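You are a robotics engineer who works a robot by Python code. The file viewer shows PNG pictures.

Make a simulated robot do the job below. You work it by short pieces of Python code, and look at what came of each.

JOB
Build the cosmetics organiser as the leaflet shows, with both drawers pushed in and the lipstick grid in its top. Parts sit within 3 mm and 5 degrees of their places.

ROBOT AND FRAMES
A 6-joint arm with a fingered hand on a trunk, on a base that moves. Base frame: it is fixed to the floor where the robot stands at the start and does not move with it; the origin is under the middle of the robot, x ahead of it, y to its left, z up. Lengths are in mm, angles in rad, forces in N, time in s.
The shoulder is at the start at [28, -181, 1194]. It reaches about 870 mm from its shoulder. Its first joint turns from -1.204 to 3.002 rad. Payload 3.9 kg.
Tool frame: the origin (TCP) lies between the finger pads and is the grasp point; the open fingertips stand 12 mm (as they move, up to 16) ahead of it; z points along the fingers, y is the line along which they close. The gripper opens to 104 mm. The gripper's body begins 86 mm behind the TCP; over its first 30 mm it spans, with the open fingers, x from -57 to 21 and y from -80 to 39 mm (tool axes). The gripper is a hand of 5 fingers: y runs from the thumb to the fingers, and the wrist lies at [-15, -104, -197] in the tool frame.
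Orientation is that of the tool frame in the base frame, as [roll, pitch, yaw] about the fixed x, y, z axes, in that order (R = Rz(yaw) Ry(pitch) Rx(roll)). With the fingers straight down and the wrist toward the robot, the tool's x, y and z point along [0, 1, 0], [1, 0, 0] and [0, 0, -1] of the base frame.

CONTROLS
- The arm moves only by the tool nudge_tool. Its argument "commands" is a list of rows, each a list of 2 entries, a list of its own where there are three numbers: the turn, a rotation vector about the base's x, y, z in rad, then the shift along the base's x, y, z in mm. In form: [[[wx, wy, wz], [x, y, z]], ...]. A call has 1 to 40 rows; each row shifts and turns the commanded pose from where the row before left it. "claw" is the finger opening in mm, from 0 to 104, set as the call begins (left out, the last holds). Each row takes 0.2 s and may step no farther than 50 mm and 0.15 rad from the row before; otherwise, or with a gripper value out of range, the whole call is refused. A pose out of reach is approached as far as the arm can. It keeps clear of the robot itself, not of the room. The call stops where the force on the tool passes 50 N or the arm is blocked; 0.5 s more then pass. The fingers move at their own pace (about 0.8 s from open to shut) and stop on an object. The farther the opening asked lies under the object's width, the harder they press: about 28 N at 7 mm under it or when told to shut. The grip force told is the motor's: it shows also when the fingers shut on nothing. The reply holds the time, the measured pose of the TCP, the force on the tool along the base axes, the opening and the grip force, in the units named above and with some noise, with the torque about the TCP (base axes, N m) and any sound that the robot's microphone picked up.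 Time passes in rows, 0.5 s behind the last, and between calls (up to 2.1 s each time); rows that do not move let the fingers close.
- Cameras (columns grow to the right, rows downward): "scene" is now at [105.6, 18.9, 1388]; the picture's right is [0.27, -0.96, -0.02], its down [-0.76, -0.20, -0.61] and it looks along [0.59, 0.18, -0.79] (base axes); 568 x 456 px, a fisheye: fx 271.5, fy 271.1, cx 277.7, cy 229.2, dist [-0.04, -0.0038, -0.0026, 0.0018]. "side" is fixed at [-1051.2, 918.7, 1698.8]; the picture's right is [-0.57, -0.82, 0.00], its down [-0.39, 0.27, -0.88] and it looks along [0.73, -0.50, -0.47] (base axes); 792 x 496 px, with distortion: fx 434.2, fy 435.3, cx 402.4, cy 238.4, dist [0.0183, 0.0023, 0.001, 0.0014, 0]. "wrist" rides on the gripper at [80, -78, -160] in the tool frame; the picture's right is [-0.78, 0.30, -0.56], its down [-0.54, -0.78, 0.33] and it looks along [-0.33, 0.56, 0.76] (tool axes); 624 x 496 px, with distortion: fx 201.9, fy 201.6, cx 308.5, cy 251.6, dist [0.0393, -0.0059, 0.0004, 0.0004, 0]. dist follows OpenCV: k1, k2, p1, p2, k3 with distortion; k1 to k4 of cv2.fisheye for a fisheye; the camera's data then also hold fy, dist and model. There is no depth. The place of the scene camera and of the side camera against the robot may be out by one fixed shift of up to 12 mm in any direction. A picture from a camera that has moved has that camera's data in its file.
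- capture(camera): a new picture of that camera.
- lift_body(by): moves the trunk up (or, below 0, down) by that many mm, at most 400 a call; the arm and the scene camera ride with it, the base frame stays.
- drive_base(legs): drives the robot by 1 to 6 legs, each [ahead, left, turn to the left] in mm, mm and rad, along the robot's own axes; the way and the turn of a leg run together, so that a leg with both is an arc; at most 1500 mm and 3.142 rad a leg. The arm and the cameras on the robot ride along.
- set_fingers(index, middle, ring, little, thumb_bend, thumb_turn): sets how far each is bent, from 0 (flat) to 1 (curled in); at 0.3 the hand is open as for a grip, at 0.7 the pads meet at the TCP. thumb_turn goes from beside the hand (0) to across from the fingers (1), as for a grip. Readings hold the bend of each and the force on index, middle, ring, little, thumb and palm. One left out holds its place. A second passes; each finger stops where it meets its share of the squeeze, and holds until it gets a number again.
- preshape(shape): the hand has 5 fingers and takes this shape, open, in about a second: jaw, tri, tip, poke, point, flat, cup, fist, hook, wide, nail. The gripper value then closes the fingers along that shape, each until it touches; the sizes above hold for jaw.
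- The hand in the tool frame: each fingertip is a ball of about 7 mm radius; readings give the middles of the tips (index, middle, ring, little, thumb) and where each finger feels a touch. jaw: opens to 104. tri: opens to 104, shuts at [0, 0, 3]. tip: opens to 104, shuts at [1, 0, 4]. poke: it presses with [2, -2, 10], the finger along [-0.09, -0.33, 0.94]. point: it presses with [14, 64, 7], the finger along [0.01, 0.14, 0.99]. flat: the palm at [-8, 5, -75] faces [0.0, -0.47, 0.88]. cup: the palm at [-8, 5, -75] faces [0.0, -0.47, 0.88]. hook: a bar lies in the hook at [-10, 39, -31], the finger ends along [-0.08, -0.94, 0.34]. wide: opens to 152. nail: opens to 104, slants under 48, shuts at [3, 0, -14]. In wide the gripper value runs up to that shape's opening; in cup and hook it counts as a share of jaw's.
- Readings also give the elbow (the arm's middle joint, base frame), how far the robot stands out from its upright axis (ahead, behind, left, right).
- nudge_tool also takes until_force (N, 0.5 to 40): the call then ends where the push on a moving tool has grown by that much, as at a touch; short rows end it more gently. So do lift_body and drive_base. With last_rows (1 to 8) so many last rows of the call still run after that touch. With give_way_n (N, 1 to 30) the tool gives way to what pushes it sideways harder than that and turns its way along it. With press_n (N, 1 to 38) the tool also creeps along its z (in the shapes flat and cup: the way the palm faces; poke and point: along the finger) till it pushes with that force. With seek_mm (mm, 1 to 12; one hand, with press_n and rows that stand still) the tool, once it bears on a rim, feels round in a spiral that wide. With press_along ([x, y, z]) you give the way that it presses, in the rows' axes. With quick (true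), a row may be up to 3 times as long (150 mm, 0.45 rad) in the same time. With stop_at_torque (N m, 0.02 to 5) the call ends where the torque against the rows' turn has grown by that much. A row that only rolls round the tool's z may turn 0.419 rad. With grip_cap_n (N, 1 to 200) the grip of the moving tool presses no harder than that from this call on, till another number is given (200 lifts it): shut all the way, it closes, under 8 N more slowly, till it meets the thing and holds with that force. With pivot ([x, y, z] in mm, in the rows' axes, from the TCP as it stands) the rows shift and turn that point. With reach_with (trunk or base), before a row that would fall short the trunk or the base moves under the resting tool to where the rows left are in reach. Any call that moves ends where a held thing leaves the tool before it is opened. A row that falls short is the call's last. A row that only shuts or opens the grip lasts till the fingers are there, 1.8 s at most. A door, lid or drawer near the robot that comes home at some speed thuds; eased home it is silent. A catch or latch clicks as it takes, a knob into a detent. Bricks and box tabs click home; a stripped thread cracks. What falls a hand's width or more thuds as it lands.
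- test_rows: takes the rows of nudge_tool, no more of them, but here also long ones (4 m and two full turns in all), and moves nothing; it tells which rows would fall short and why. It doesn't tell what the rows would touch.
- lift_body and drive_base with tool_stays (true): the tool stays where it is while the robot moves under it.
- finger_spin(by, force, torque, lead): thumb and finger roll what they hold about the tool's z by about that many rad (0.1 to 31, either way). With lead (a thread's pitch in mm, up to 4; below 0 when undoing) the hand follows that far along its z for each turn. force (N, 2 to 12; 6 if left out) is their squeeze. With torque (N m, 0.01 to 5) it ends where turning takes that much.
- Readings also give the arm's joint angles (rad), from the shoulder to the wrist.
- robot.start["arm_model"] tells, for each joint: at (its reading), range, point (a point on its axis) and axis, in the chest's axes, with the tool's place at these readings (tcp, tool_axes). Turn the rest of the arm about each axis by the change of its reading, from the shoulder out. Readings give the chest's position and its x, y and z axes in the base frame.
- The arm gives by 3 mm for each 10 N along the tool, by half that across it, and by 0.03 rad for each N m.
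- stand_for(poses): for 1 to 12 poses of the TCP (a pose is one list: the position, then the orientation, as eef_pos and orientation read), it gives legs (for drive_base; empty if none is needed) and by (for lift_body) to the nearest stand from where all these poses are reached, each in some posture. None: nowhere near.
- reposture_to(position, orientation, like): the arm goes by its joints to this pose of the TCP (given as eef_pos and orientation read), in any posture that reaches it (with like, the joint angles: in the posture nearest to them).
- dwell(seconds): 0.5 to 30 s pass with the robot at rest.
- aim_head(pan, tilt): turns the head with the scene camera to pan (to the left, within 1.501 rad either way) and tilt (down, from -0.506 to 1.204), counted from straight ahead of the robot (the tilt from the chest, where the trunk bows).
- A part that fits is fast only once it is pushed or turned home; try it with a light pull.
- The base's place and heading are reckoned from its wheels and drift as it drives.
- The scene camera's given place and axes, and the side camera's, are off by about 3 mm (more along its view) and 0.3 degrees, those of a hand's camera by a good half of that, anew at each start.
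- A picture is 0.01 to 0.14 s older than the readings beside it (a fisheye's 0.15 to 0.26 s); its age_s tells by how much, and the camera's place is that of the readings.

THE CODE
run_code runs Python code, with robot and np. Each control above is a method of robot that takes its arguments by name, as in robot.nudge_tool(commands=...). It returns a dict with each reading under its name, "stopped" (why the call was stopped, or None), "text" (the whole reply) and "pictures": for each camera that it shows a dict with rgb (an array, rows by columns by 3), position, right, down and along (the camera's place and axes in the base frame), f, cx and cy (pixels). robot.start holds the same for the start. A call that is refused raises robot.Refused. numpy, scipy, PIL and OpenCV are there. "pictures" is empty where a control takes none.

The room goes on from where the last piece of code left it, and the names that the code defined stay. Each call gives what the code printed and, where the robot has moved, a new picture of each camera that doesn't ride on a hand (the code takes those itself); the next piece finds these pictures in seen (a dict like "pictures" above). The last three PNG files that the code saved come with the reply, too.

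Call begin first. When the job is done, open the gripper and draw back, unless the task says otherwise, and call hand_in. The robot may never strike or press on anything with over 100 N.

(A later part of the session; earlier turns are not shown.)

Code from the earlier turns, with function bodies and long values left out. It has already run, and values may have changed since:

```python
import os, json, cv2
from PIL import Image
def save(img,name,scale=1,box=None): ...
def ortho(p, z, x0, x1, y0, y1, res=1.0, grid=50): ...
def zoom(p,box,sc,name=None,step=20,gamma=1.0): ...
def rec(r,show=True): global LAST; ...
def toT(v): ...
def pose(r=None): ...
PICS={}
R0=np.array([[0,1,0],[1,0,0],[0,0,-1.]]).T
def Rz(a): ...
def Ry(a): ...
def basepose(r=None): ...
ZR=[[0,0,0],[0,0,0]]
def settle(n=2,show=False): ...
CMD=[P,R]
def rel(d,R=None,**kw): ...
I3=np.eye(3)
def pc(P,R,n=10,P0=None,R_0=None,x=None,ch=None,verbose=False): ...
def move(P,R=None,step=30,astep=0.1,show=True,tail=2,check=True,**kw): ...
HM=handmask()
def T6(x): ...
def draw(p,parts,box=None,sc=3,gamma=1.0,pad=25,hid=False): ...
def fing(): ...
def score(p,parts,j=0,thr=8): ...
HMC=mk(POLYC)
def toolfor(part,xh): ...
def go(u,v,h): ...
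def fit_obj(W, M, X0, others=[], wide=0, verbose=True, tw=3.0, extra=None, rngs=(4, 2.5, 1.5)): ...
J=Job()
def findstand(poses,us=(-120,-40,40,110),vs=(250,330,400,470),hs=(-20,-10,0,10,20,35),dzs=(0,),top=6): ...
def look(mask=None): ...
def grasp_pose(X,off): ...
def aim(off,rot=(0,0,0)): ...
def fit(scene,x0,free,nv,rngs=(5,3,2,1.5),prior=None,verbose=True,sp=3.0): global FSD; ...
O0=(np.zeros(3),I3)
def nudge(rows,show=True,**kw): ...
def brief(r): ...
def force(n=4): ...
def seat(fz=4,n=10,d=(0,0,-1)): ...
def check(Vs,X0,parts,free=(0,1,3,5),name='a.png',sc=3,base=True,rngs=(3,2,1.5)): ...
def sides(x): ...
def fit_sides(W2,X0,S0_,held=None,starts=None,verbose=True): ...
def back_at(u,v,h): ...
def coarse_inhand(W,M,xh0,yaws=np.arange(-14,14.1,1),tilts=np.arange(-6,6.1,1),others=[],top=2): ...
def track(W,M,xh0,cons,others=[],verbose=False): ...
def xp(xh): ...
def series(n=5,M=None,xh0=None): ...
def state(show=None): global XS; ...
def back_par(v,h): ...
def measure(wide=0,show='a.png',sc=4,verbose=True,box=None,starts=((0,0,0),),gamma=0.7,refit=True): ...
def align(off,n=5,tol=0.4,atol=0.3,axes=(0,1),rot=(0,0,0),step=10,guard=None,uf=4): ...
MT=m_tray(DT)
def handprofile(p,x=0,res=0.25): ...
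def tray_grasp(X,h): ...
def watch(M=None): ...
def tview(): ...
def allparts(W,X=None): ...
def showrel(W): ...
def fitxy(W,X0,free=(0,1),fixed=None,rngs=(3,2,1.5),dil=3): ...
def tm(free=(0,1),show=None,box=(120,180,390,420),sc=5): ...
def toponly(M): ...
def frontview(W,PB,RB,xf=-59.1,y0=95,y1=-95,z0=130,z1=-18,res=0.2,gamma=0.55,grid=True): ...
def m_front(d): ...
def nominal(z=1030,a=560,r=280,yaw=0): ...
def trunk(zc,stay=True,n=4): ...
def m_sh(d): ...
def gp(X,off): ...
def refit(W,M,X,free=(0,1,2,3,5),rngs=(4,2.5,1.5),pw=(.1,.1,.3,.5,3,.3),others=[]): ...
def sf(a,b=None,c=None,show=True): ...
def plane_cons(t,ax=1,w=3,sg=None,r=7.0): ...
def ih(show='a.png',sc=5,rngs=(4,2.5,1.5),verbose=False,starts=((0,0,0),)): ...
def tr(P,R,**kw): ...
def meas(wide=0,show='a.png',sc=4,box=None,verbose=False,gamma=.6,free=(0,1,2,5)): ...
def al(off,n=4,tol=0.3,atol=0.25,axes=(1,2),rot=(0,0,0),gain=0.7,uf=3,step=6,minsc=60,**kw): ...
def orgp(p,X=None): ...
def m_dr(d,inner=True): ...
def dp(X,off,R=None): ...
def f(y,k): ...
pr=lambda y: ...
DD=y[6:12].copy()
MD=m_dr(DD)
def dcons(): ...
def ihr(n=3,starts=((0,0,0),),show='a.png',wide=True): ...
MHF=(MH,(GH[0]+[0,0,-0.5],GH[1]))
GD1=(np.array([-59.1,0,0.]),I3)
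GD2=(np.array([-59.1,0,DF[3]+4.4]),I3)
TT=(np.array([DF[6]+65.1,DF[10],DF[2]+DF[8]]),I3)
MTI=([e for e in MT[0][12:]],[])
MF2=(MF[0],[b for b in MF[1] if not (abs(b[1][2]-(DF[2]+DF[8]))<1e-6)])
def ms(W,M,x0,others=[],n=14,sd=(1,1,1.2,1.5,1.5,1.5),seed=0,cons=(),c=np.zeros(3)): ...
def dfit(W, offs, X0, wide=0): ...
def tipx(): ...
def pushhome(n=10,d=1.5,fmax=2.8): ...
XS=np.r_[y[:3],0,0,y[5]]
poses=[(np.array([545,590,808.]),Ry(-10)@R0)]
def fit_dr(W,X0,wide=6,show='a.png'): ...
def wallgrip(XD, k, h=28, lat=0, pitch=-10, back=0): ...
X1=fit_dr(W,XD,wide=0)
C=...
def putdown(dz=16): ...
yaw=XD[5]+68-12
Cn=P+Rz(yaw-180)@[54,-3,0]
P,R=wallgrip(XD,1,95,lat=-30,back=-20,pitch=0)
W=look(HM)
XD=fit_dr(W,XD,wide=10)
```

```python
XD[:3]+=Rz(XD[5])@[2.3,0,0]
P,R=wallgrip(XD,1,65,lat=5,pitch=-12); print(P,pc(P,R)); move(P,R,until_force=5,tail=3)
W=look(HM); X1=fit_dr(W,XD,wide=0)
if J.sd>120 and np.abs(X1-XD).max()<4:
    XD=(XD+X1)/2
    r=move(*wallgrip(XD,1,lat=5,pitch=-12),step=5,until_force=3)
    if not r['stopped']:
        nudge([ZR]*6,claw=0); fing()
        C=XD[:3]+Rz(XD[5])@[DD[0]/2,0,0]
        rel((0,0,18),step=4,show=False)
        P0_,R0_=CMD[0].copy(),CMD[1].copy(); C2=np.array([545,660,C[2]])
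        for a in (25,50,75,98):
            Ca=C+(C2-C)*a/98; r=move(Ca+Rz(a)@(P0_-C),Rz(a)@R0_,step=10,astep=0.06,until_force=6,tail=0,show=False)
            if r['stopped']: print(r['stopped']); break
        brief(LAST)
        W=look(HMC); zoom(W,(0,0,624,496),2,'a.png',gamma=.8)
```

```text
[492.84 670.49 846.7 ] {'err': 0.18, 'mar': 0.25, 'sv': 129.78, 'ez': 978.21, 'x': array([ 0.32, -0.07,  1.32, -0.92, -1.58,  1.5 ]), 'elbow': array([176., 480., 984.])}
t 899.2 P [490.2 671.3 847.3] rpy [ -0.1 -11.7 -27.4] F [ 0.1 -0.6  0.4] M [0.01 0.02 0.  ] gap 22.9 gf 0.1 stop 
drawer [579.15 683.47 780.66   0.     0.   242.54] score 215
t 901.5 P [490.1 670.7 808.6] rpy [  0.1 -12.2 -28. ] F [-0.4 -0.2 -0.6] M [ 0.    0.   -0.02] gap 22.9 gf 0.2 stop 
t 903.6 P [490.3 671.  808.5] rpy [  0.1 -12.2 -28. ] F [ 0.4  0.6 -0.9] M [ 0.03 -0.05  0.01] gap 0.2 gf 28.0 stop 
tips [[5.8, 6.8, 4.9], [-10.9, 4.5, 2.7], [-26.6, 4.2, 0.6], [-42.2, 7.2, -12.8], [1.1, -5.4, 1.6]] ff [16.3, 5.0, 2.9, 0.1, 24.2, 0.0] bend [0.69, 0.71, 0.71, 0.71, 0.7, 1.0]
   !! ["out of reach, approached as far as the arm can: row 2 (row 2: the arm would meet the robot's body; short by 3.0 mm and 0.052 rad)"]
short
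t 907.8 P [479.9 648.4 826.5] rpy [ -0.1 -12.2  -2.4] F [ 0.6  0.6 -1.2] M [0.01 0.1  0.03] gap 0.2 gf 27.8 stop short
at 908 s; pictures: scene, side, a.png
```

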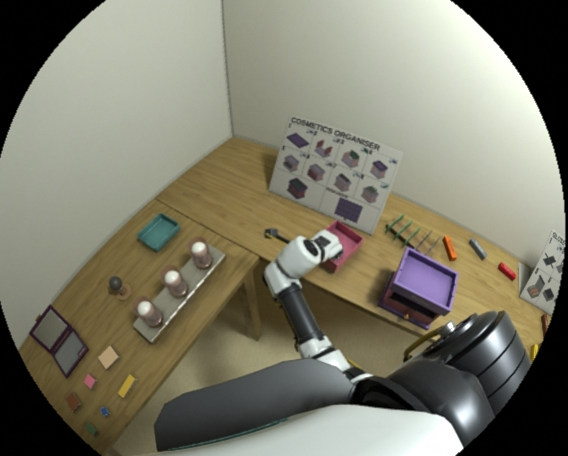

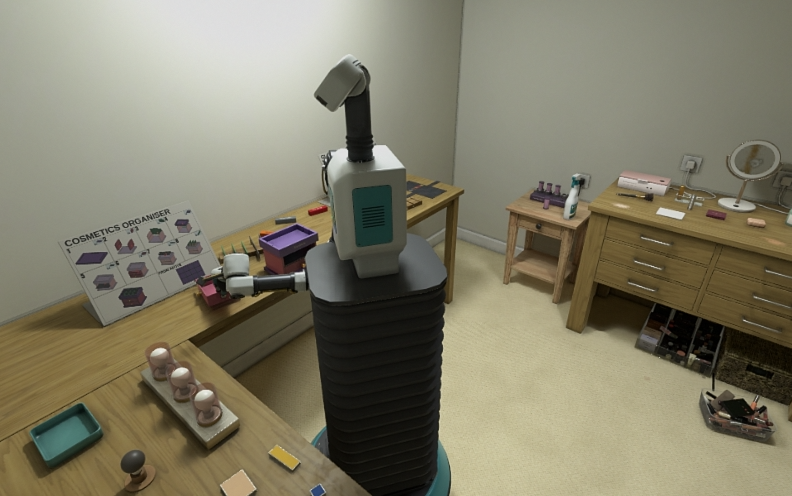

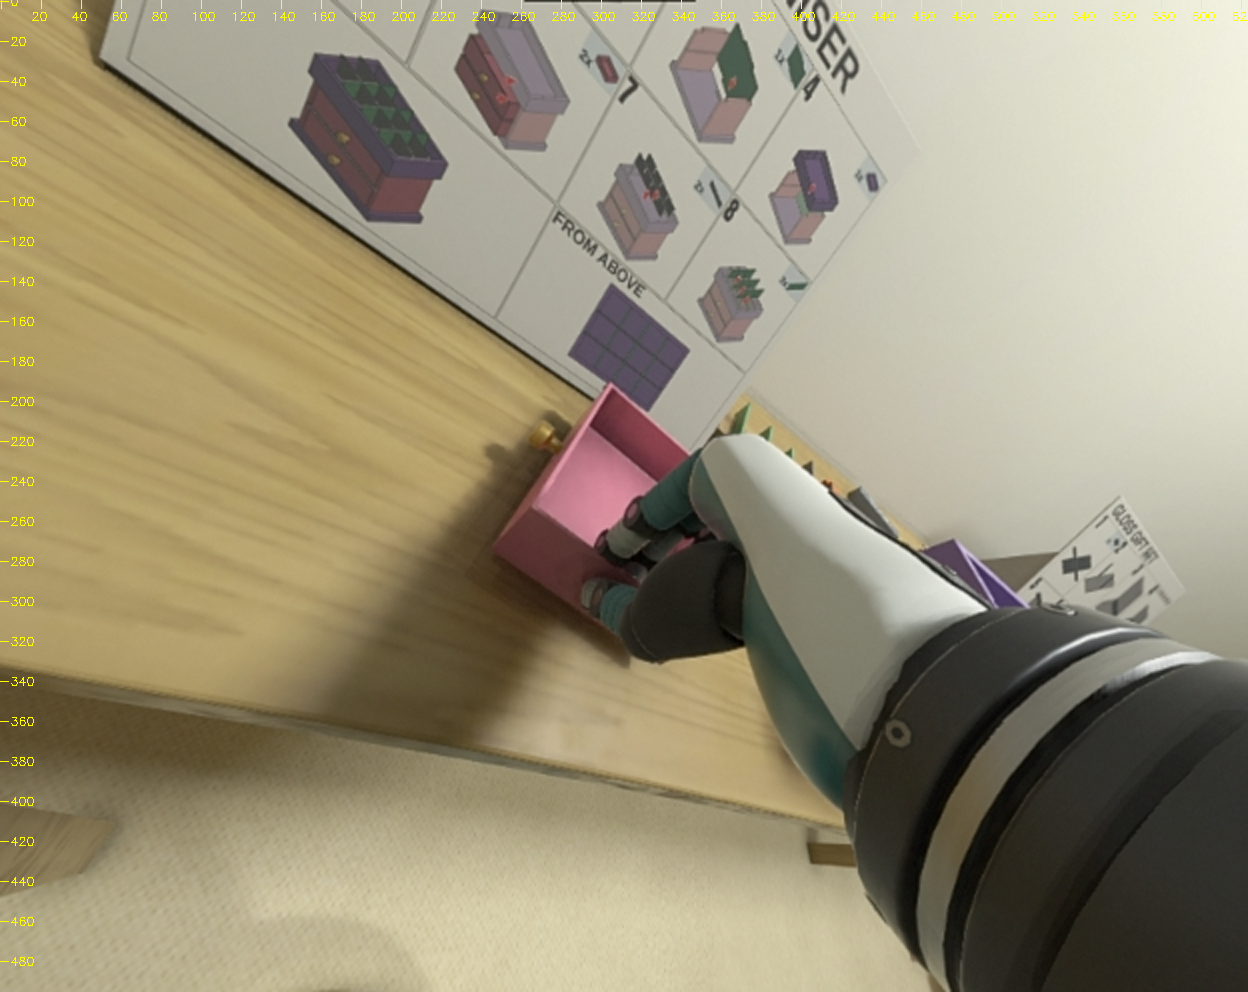

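```python
r=rec(robot.drive_base(legs=[[-65,0,0]],tool_stays=True)); settle(2); CMD[0],CMD[1]=pose(); print(basepose())
for a in (50,75,98):
    Ca=C+(C2-C)*a/98; r=move(Ca+Rz(a)@(P0_-C),Rz(a)@R0_,step=10,astep=0.06,until_force=6,tail=0,show=False)
    if r['stopped']: print(r['stopped']); break
brief(LAST)
if not r['stopped']:
    P,R=putdown(18)
    yaw=XD[5]+98-12; Cn=P+Rz(yaw+90)@[70,-5,0]; XD=np.r_[(Cn-Rz(yaw)@[55,0,0])[:2],780.7,0,0,yaw]; print(XD)
    rel((0,0,20),show=False)
    P,R=wallgrip(XD,0,95,lat=-30,back=-20,pitch=0); print(pc(P,R)); move(P,R,until_force=5,tail=3,astep=0.12)
    W=look(HM); XD=fit_dr(W,XD,wide=12)
```

```text
t 910.0 P [479.6 650.6 826.5] rpy [ -0.1 -12.1  -2.3] F [ 0.4  0.2 -1.9] M [0.04 0.06 0.02] gap 0.2 gf 28.0 stop 
(np.float64(-65.72625116923346), np.float64(382.4486761739918), np.float64(59.415723355066376))
t 916.3 P [517.5 595.3 827.3] rpy [ -0.1 -11.8  70.6] F [ 0.5  0.1 -1.3] M [-0.09  0.06 -0.01] gap 0.2 gf 28.0 stop 
t 918.7 P [517.3 594.5 808.5] rpy [  0.1 -12.   70.4] F [-0.1 -0.2 -0.1] M [-0.02  0.03 -0.02] gap 0.2 gf 27.9 stop 
[510.81 681.34 780.7    0.     0.   328.52]
{'err': 0.1, 'mar': 0.33, 'sv': 112.21, 'ez': 977.26, 'x': array([ 0.55,  0.06,  1.17, -0.6 , -1.68,  1.48]), 'elbow': array([ 215.,  460., 1022.])}
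t 927.3 P [513.5 644.4 873.9] rpy [  0.1  -0.3 -31.2] F [ 0.4 -0.6 -0.3] M [ 0.01 -0.01  0.  ] gap 23.1 gf 0.0 stop 
drawer [499.73 682.88 781.11   0.     0.   336.84] score 222
at 927 s; pictures: scene, side, a.png
```

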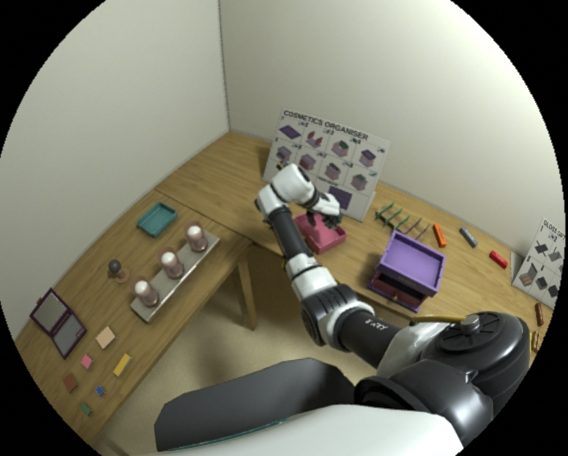

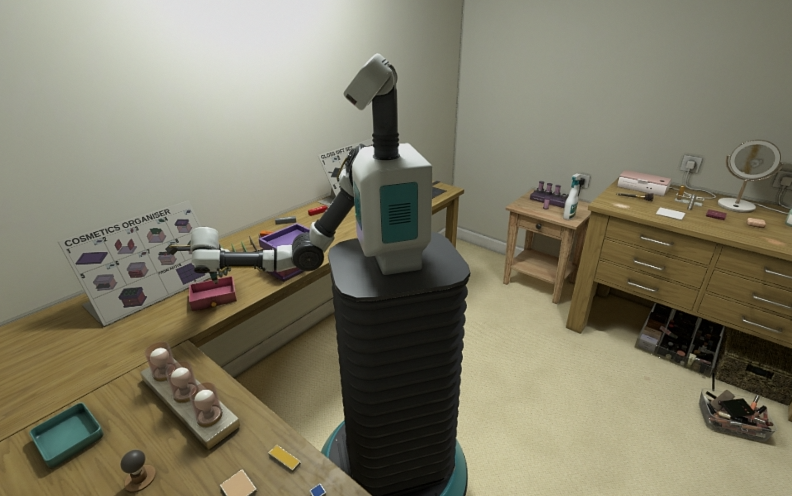

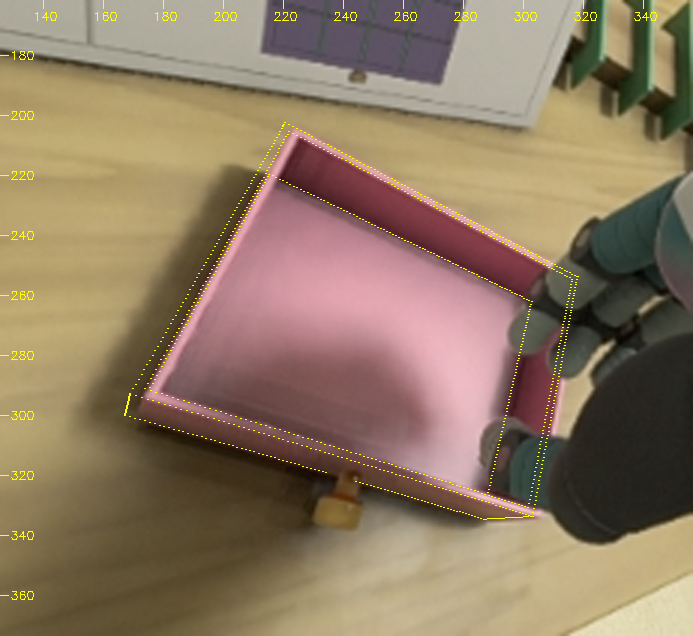

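```python
XD[:3]+=Rz(XD[5])@[0,-4,0]; XD=fit_dr(W,XD,wide=0)
P,R=wallgrip(XD,0,62,lat=17.5,pitch=-10); print(P,pc(P,R)); move(P,R,until_force=5,tail=3)
W=look(HM); X1=fit_dr(W,XD,wide=0)
if J.sd>150 and np.abs(X1-XD).max()<3:
    XD=(XD+X1)/2
    r=move(*wallgrip(XD,0,lat=17.5,pitch=-10),step=5,until_force=3)
    if not r['stopped']:
        nudge([ZR]*6,claw=0); fing()
        rel((0,0,25),step=4,tail=3)
        J.M=MD; J.mask=HMC; J.consf=dcons
        W=look(HMC); J.xh=ms(W,MD,np.array([-15.5,-12.9,27.7,180,-14.5,102.3]),cons=dcons(),n=24,sd=(1,1,1.2,2,2,2.5)); X=ihr(wide=False)
```

```text
drawer [498.26 679.62 781.2    0.     0.   336.78] score 257
[505.99 695.35 843.2 ] {'err': 0.0, 'mar': 0.35, 'sv': 90.39, 'ez': 1021.46, 'x': array([ 0.61, -0.05,  0.88, -0.86, -1.43,  1.57]), 'elbow': array([ 192.,  490., 1032.])}
t 930.5 P [507.5 697.2 842.9] rpy [  0.   -9.8 -23.4] F [ 0.1 -0.2 -0.4] M [0.02 0.   0.02] gap 23.1 gf 0.1 stop 
drawer [497.43 679.89 781.33   0.     0.   336.86] score 185
t 932.5 P [505.2 695.7 808.1] rpy [  0.   -9.8 -23.4] F [-0.  -0.1 -0.5] M [-0.01 -0.03  0.01] gap 23.1 gf 0.1 stop 
t 935.5 P [506.4 696.4 809.1] rpy [ -0.1  -9.9 -23.2] F [-0.1 -0.1  0.5] M [0.04 0.03 0.03] gap 0.0 gf 28.0 stop 
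tips [[5.1, 7.1, 3.4], [-8.0, 3.6, 4.0], [-27.5, 0.1, -0.8], [-42.6, 4.8, -13.1], [1.7, -6.7, 2.2]] ff [14.0, 8.8, 1.4, 0.0, 24.2, 0.0] bend [0.7, 0.71, 0.72, 0.72, 0.69, 1.0]
t 937.6 P [505.2 696.2 834.5] rpy [ -0.1  -9.7 -23.4] F [-0.1  0.3 -0.8] M [0.07 0.03 0.  ] gap 0.0 gf 27.7 stop 
scores [159, 153, 153, 153, 149, 134, 133, 123, 123, 123, 121, 117, 113, 111, 109, 97, 94, 90, 86, 84, 78, 71, 61, 60]
t 937.6 xh [-14.45 -13.96  25.81 177.6  -18.84 104.74] sc 174 part [491.2 685.9 806.5  -0.    9.4 -37.4] ff [17.4, 6.6, 2.5, 0.0, 26.5, 0.0]
at 938 s; pictures: scene, side, a.png
```

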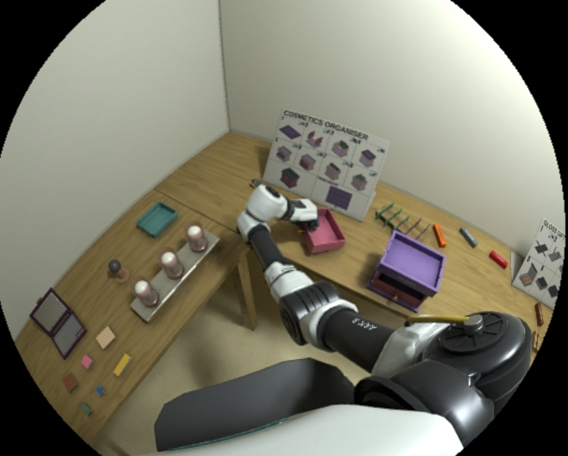

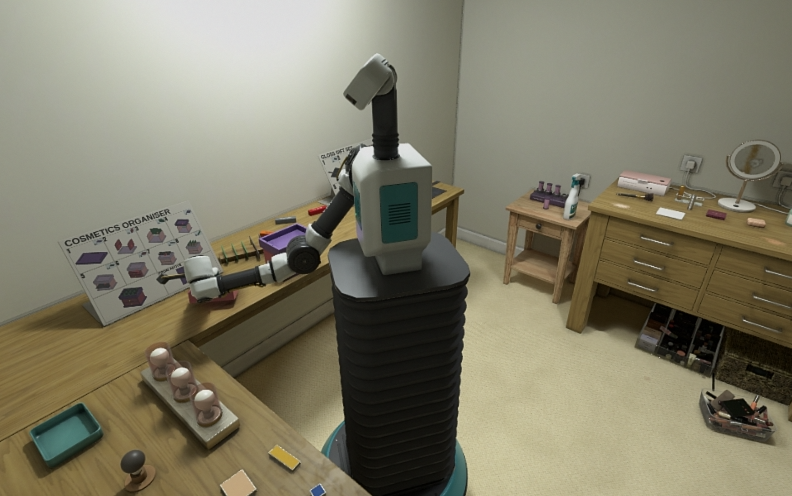

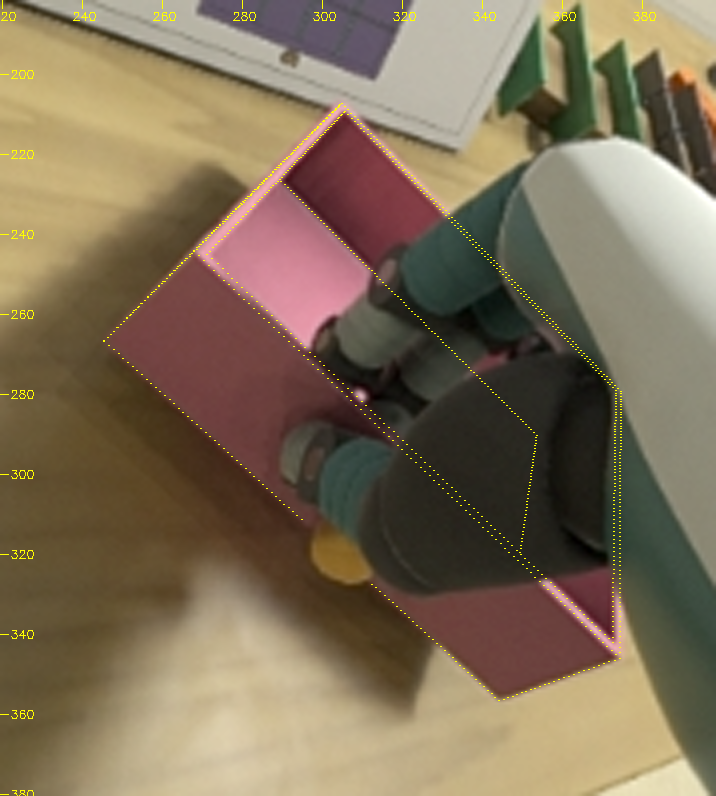

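```python
P,R=toolfor(T6(np.r_[X[:2],781.7+70,0,0,X[5]]),J.xh); move(P,R,step=10,astep=0.05,show=False)
u,v,h=basepose(); Pn,_=nominal(1010,a=570)
P,R=toolfor((Pn-[0,0,30],Rz(h-27)),J.xh); print(pc(P,R)); move(P,R,step=20,astep=0.06)
X=ihr(show=None)
go(-280,385,27); brief(LAST)
J.goal=GD2; J.X=np.r_[XS[:2],792,0,0,XS[5]]
J.fixed=[(MF2,O0),MHF,((MTI[0],MT[1]),TT),(MD,(GD1[0]+[2,0,0],I3))]
P,R=aim((-170,0,70)); print(P,pc(P,R)); move(P,R,step=15,astep=0.06,show=False)
P,R=aim((-170,0,-10)); move(P,R,step=15,astep=0.06,until_force=5,tail=3)
W=look(J.mask); J.xh=ms(W,MD,J.xh,cons=J.consf(),n=20)
meas(wide=24,verbose=True,sc=4)
```

```text
{'err': 0.02, 'mar': 0.28, 'sv': 104.2, 'ez': 992.76, 'x': array([ 0.39, -0.02,  1.83, -0.24, -1.26,  0.16]), 'elbow': array([170., 435., 994.])}
t 943.8 P [ 455.1  744.9 1010.3] rpy [ -2.6 -19.   47.4] F [-0.8 -0.9 -1.3] M [-0.01  0.1  -0.02] gap 0.0 gf 28.2 stop 
t 943.8 xh [-16.61 -13.35  27.   176.77 -18.45 103.03] sc 123 part [467.7 729.8 979.2  -1.4  -0.6  34.4] ff [18.5, 5.8, 3.0, 0.0, 27.4, 0.0]
t 947.4 P [ 359.5  404.7 1008. ] rpy [ -2.5 -19.   14.4] F [ 0.1  0.4 -1.5] M [0.02 0.02 0.01] gap 0.0 gf 28.1 stop 
base [-273.7  384.8   26.1]
t 947.8 P [ 359.3  404.9 1008.2] rpy [ -2.4 -19.1  14.5] F [ 0.1 -0.4 -2.1] M [ 0.01  0.08 -0.01] gap 0.0 gf 27.9 stop 
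[292.95 345.93 938.29] {'err': 0.0, 'mar': 0.39, 'sv': 113.21, 'ez': 962.79, 'x': array([ 0.04,  0.11,  2.04, -0.13, -1.12,  0.24]), 'elbow': array([-131.,  212.,  963.])}
t 954.6 P [293.  345.3 860.5] rpy [ -0.9 -18.6  14.9] F [-0.   0.6 -1.4] M [ 0.    0.04 -0.03] gap 0.0 gf 28.0 stop 
scores [186, 186, 185, 185, 185, 185, 184, 131, 131, 131, 131, 131, 130, 130, 130, 130, 130, 129, 128, 120]
n 270 med 0.17 per [(270, 0.17)]
score 185 change [ 0.   -0.01 -0.02 -0.01  0.    0.  ] sd [0.13 0.18 0.35 0.15 0.18 0.11] cons err [0.3]
n 525 med 0.26 per [(318, 0.25), (41, 1.02), (166, 0.23)]
obj [523.64 344.63 790.53   0.07   0.02   3.04] sd [1.38 0.22 0.32 0.06 0.07 0.2 ]
t 954.6 xh [ -14.77  -13.77   26.91 -179.67  -17.67  101.54] sc 184 189 X [523.64 344.63 790.53   3.04] REL [-172.49   -1.23   -6.93] rot [ 2.94 -0.89  0.59]
at 955 s; pictures: scene, side, a.png
```

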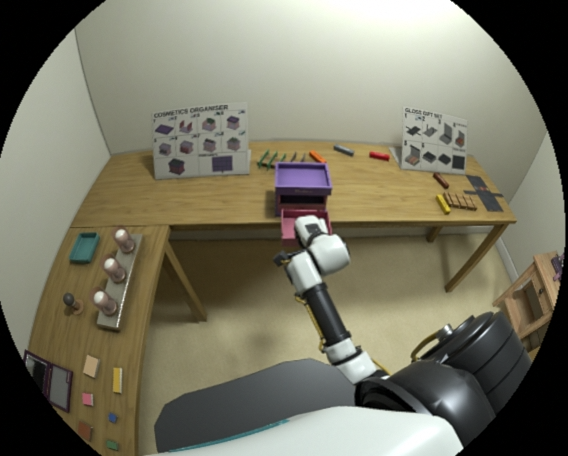

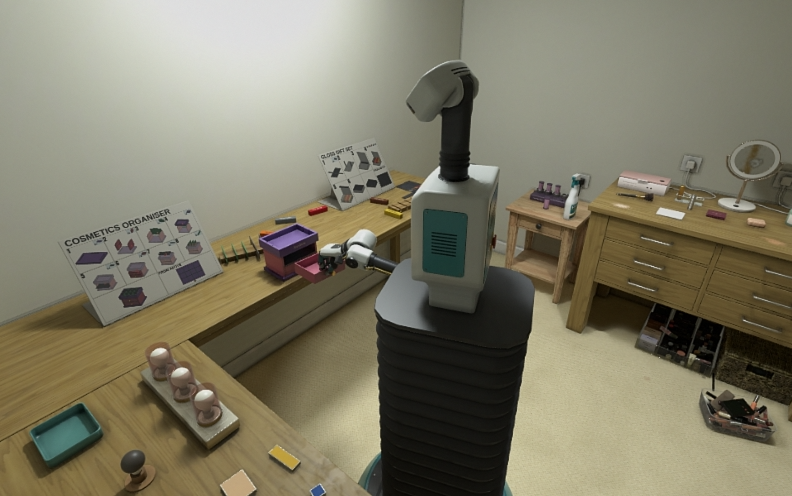

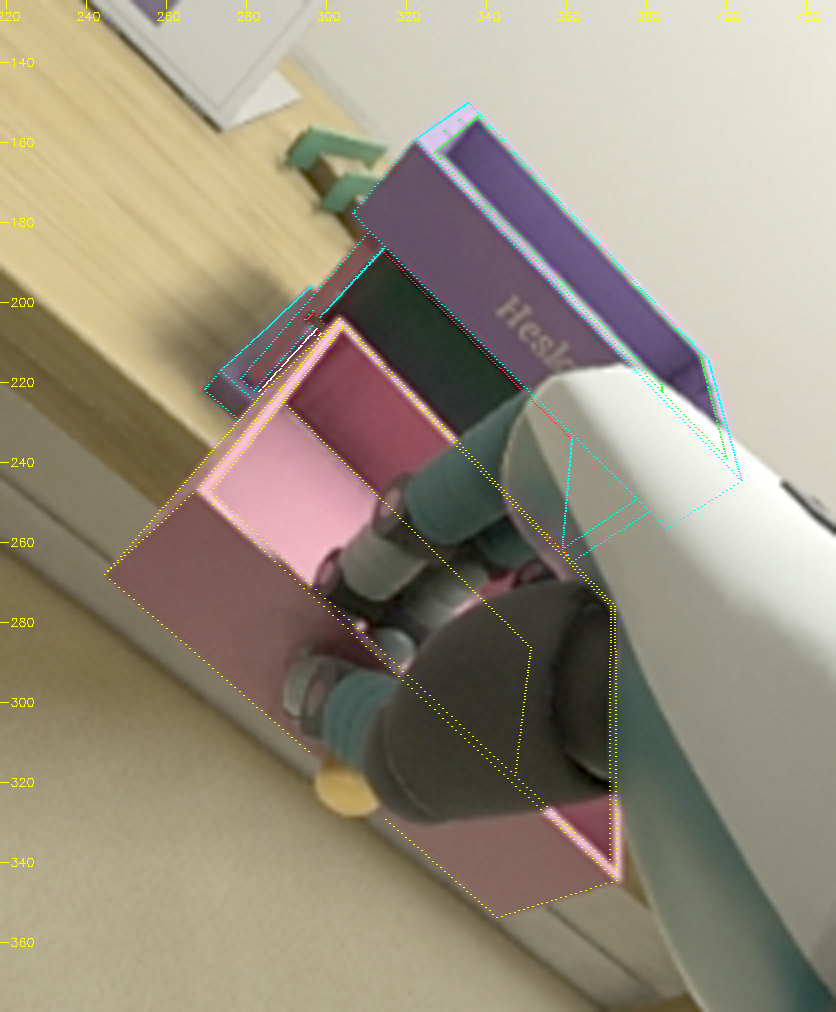

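```python
J.X[3:5]=0; J.X[2]=791.5
print(al((-140,0,2),n=1,step=8,minsc=120,show=None)); print(al((-122,0,2),n=3,tol=0.5,atol=0.4,sc=4,minsc=120))
```

```text
t 956.6 xh [ -14.87  -13.59   27.1  -179.65  -17.46  101.44] sc 199 166 X [521.05 345.29 792.95   2.98] REL [-137.15    0.02    0.76] rot [-0.14 -0.33  0.48]
None
t 957.8 xh [ -14.83  -13.67   27.05 -179.63  -17.47  101.43] sc 199 161 X [520.3  344.75 793.38   2.9 ] REL [-121.29    0.2     1.89] rot [-0.07 -0.17 -0.01]
True
at 958 s; pictures: scene, side, a.png
```

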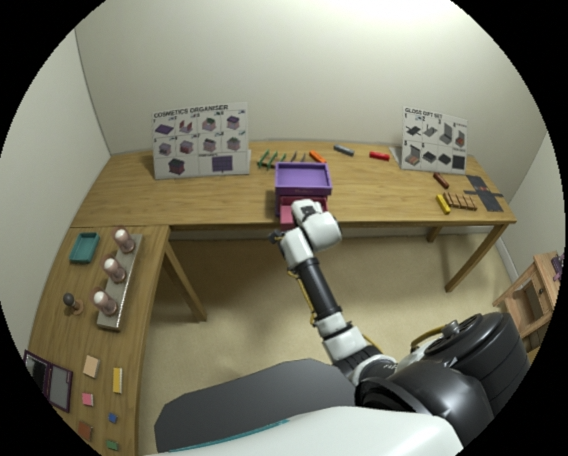

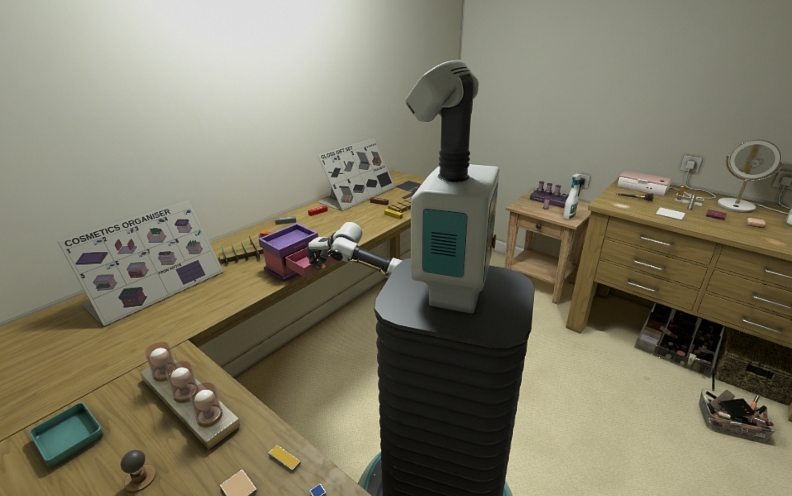

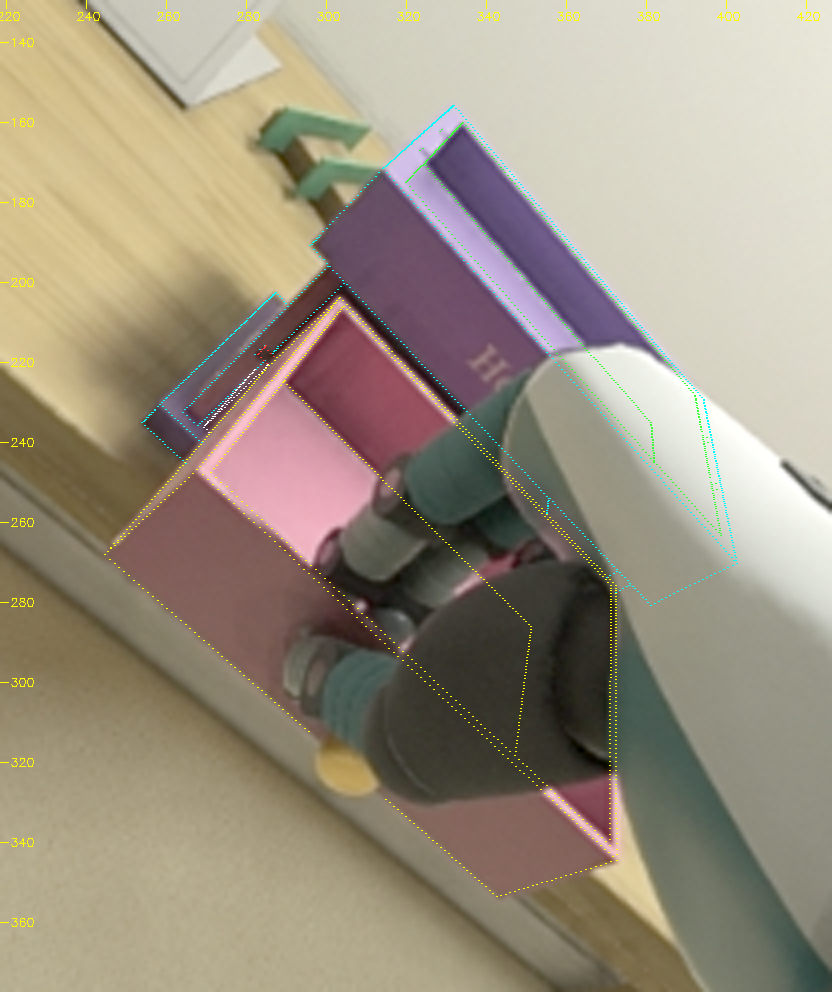

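```python
fw=Rz(J.X[5])[:,0]; F0=force(3)
for d,st in ((22,1.5),(25,2.5),(24,2.5)):
    r=rel(fw*d,step=st,until_force=2.8,tail=1,show=False); print(r['stopped'],(force(3)-F0).round(1),toT(LAST['moment']).round(2))
    e=meas(sc=4)
    if r['stopped']: break
```

```text
None [-4.2  0.5  0.9] [ 0.    0.07 -0.11]
t 962.9 xh [ -13.29  -13.81   27.04 -178.25  -18.15  101.76] sc 46 132 X [522.05 343.92 792.55   3.  ] REL [-101.52    1.94    1.04] rot [ 1.57  0.64 -0.58]
stopped in row 7: the force on the tool changed by as much as was asked; the commanded pose now lies on the row's line, as far along as the tool got [-4.4  0.  -0.3] [ 0.02  0.06 -0.17]
t 965.5 xh [ -12.63  -13.5    25.71 -176.43  -18.48  101.9 ] sc 33 142 X [520.78 344.13 792.99   3.11] REL [-90.35   2.18   1.38] rot [ 3.19  0.99 -0.89]
at 966 s; pictures: scene, side, a.png
```

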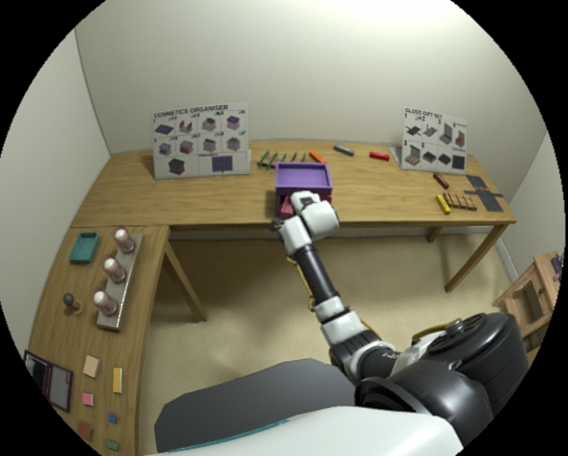

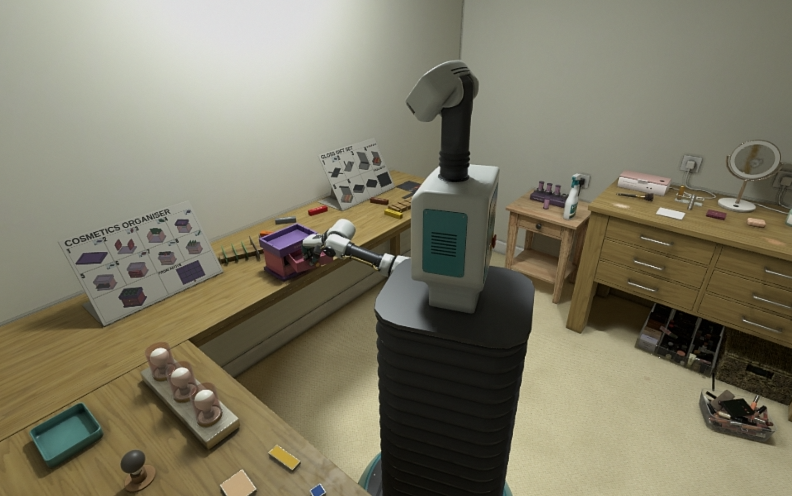

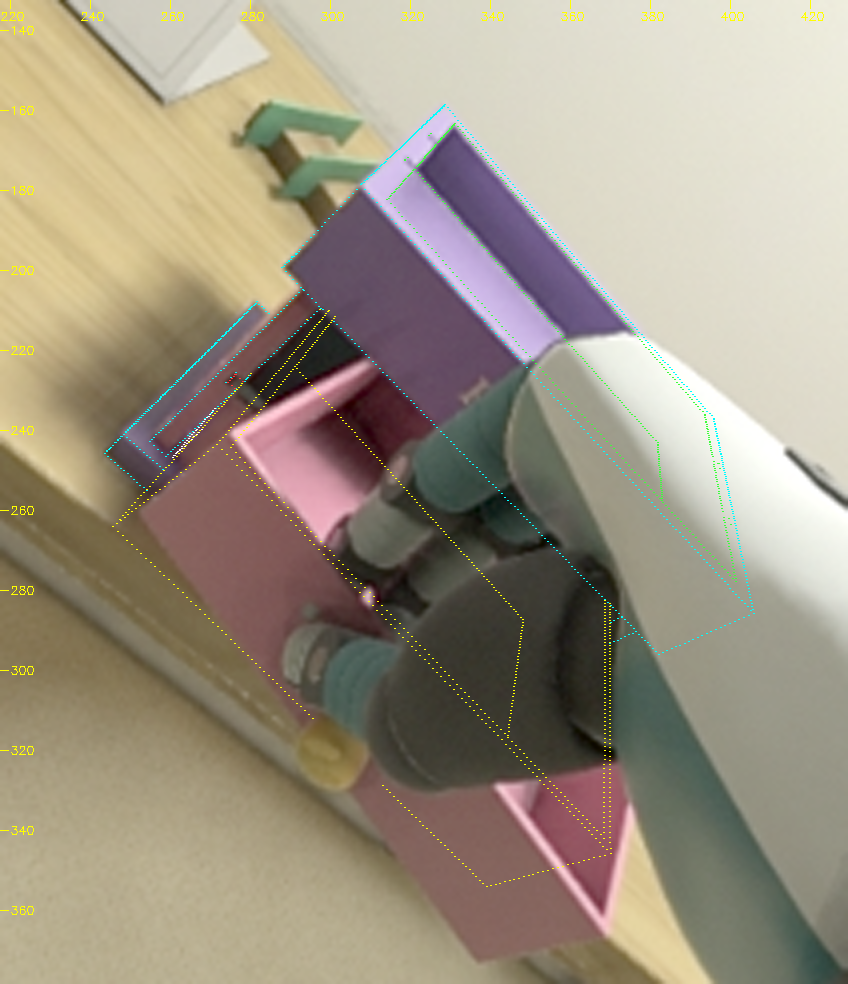

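```python
fing(); PICS['jam']=J.W
r=rel(-fw*20,step=1.5,until_force=8,tail=1); fing()
r=rel(-fw*22,step=2,until_force=5,tail=3); fing()
J.xh=np.array([-14.83,-13.67,27.05,-179.63,-17.47,101.43])
X=ihr(starts=[(0,0,a) for a in (0,4,8,12)])
W=look(J.mask); J.xh=ms(W,MD,J.xh,cons=J.consf(),n=14)
meas(sc=4)
```

```text
tips [[5.8, 6.5, 3.6], [-10.7, 1.2, 2.6], [-27.4, 1.4, -1.6], [-42.6, 4.8, -13.1], [1.4, -7.3, 2.1]] ff [21.0, 2.6, 0.0, 0.1, 26.9, 0.1] bend [0.7, 0.72, 0.72, 0.72, 0.69, 1.0]
t 968.8 P [353.9 352.3 872.4] rpy [ -3.7 -17.   14.9] F [-0.7  0.6 -0.5] M [ 0.01  0.06 -0.05] gap 0.0 gf 28.2 stop 
tips [[6.0, 6.0, 2.8], [-11.9, 4.2, 3.1], [-27.6, 1.8, -1.3], [-42.6, 4.8, -13.1], [-0.5, -7.4, 2.0]] ff [18.4, 5.6, 1.4, 0.0, 25.9, 0.0] bend [0.7, 0.71, 0.72, 0.72, 0.69, 1.0]
t 971.8 P [330.8 351.7 871.4] rpy [ -3.7 -17.   15. ] F [-0.3  0.5 -0.8] M [ 0.02  0.08 -0.02] gap 0.0 gf 28.1 stop 
tips [[6.0, 6.0, 2.8], [-11.9, 4.2, 3.1], [-27.2, 2.3, -2.0], [-42.6, 4.8, -13.1], [-0.5, -7.4, 2.0]] ff [17.1, 4.8, 3.8, 0.1, 25.8, 0.1] bend [0.71, 0.71, 0.72, 0.72, 0.69, 1.0]
t 971.8 xh [ -14.93  -13.19   27.53 -178.46  -17.19  101.09] sc 194 part [330.9 335.3 841.6   1.2  -0.2   3.3] ff [17.1, 4.8, 3.8, 0.1, 25.8, 0.1]
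scores [194, 193, 193, 193, 193, 193, 193, 193, 193, 193, 135, 124, 122, 117]
t 971.8 xh [ -14.94  -13.19   27.52 -178.48  -17.2   101.1 ] sc 195 162 X [520.68 344.65 793.13   3.1 ] REL [-130.96    1.42    2.09] rot [ 1.07 -0.29  0.2 ]
at 972 s; pictures: scene, side, a.png
```

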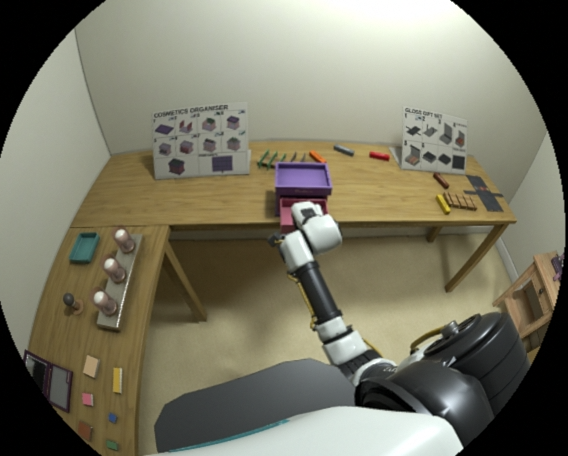

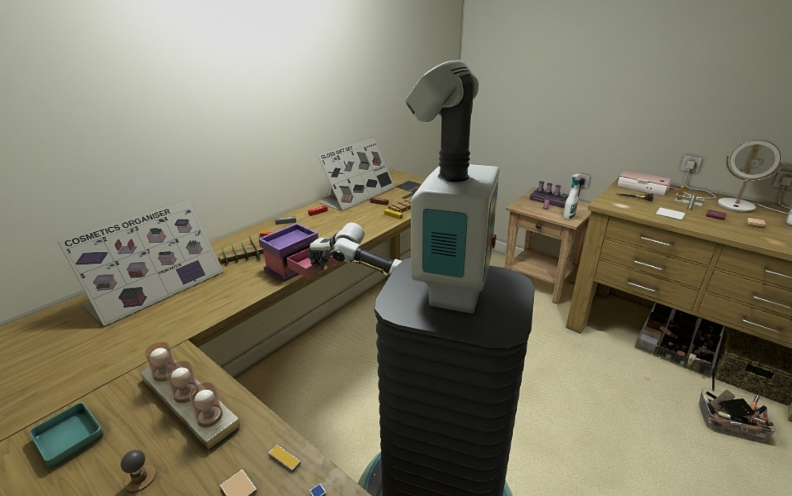

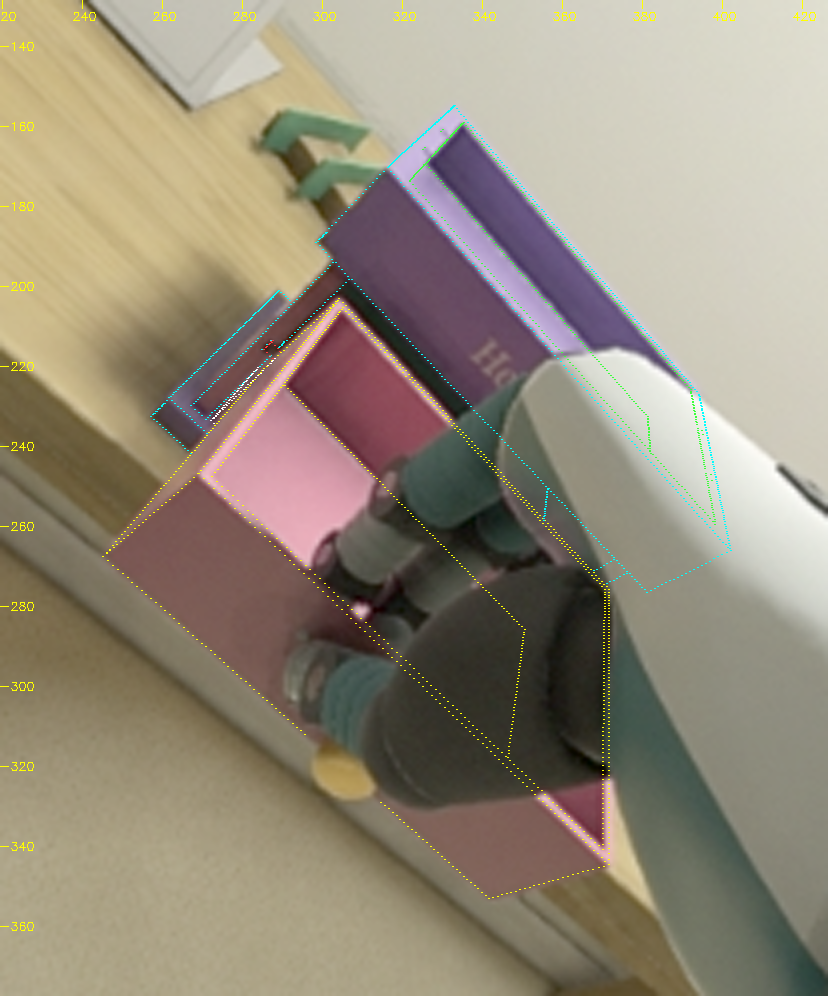

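```python
print(al((-117,1.4,2.2),n=3,tol=0.5,atol=0.4,sc=4,minsc=120,rot=(0,0,0.7)))
F0=force(3); y0=J.xh[5]
for i in range(5):
    r=rel(fw*3,step=1,until_force=2,tail=2,show=False); e=meas(sc=4); print('   ',r['stopped'],(toT(LAST['force'])-F0).round(1))
    if r['stopped'] or J.sc<110 or abs(J.xh[5]-y0)>1.5: break
```

```text
t 973.0 xh [ -15.39  -13.04   28.23 -178.78  -16.04  101.87] sc 201 135 X [520.95 344.79 791.69   3.1 ] REL [-117.06   -0.4     4.53] rot [-0.08 -0.85  0.01]
t 973.8 xh [ -15.51  -12.95   28.29 -179.05  -15.7   102.19] sc 203 134 X [520.44 344.82 793.51   3.05] REL [-116.2     0.3     1.72] rot [-0.08 -0.64  0.25]
t 974.6 xh [ -15.5   -13.01   28.2  -179.08  -15.69  102.24] sc 201 134 X [520.42 345.19 793.28   2.98] REL [-116.72    0.74    2.74] rot [-0.06 -0.43  0.72]
None
t 976.7 xh [ -15.42  -12.92   28.42 -179.34  -15.36  102.8 ] sc 202 131 X [521.17 345.71 792.77   3.01] REL [-114.31   -0.45    3.79] rot [-0.15 -0.79  0.25]
    None [-0.8 -0.1 -0.5]
t 978.1 xh [-15.65 -13.2   28.1  179.94 -15.31 103.64] sc 182 148 X [521.46 346.04 793.34   2.97] REL [-112.05   -2.76    3.27] rot [-0.75 -0.71 -0.58]
    None [ 0.3 -0.4 -0.3]
t 979.5 xh [-15.52 -13.42  28.14 179.95 -15.81 103.96] sc 175 157 X [521.57 345.73 793.25   2.96] REL [-109.26   -3.16    2.71] rot [-0.6  -0.37 -0.97]
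    None [-0.4  1.4  0.2]
at 980 s; pictures: scene, side, a.png
```

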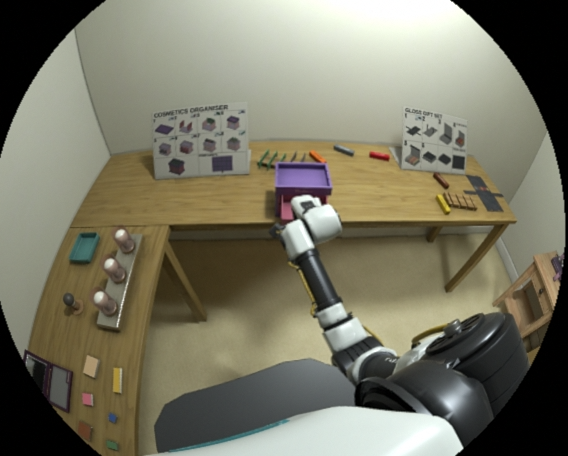

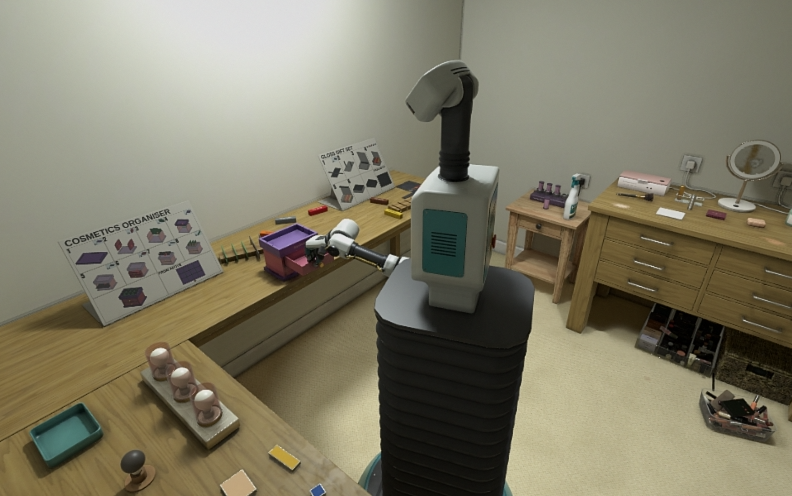

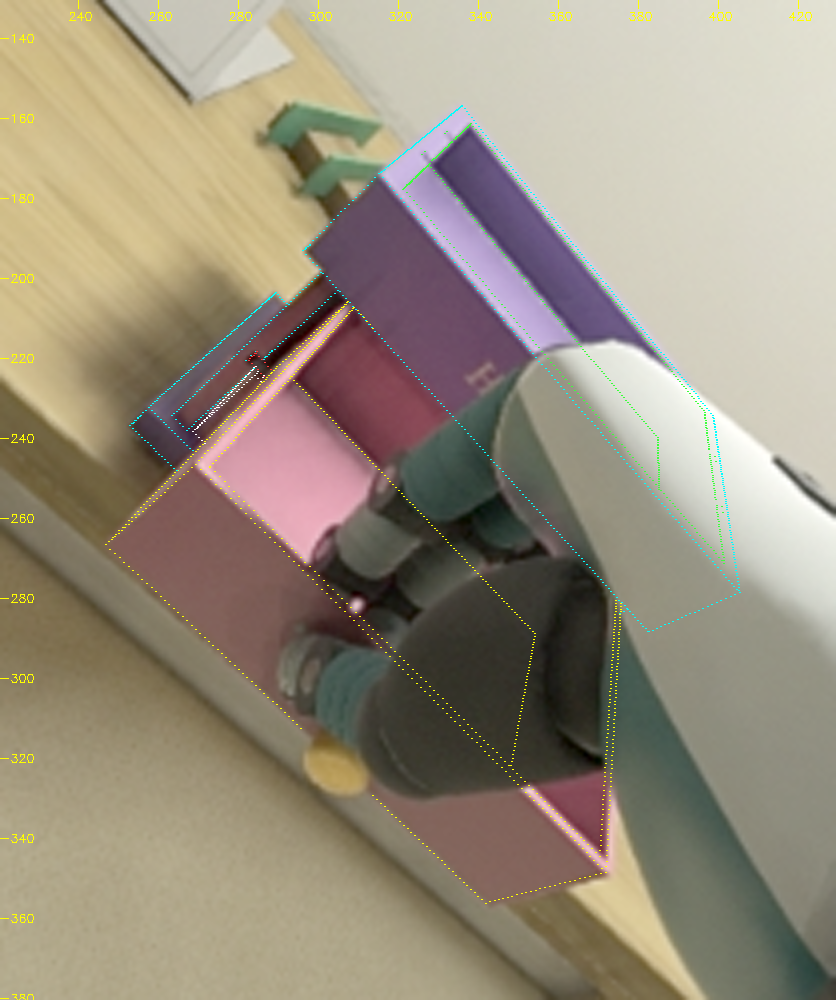

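```python
lf=Rz(J.X[5])[:,1]
r=rel(-fw*0.5+lf*4.6+[0,0,-0.5],step=1.2,until_force=3,tail=2,show=False); e=meas(show=None); print('   ',r['stopped'],(toT(LAST['force'])-F0).round(1))
y0=J.xh[5]
for i in range(4):
    if e[1]<0.3: d=lf*min(2,1.2-e[1])+fw*(0 if e[1]<-1 else 2)
    else: d=fw*4
    r=rel(d,step=1.5,until_force=2,tail=2,show=False); e=meas(sc=4); print('   ',r['stopped'],(toT(LAST['force'])-F0).round(1))
    if r['stopped'] or J.sc<100 or abs(J.xh[5]-y0)>3: break
```

```text
t 980.9 xh [ -15.48  -13.11   28.43 -179.57  -15.47  103.49] sc 155 139 X [521.44 345.96 792.65   3.05] REL [-109.32    2.29    3.1 ] rot [-0.21 -0.68 -0.59]
    None [ 0.1 -0.   0. ]
t 982.1 xh [-15.7  -13.15  28.17 179.98 -15.29 103.55] sc 148 143 X [521.49 346.61 793.34   3.04] REL [-105.5     1.34    2.89] rot [-0.71 -0.79 -0.64]
    None [ 0.2  0.  -0.2]
t 983.3 xh [ -15.4   -13.69   28.15 -179.91  -16.27  103.8 ] sc 139 132 X [521.07 347.18 792.66   3.08] REL [-101.62    0.62    1.63] rot [-0.39  0.14 -0.81]
    None [ 1.  -1.  -0.8]
t 984.5 xh [ -15.4   -13.85   28.19 -179.93  -16.71  103.8 ] sc 137 127 X [520.11 346.81 792.97   3.07] REL [-96.81   0.83   0.4 ] rot [-0.48  0.59 -0.87]
    None [-0.1 -0.6 -1.1]
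t 985.7 xh [-15.53 -13.8   28.14 179.89 -16.43 103.79] sc 131 127 X [520.74 346.8  793.8    2.96] REL [-93.28   0.55   0.46] rot [-0.63  0.22 -0.78]
    None [-0.5 -0.2 -0.9]
at 986 s; pictures: scene, side, a.png
```

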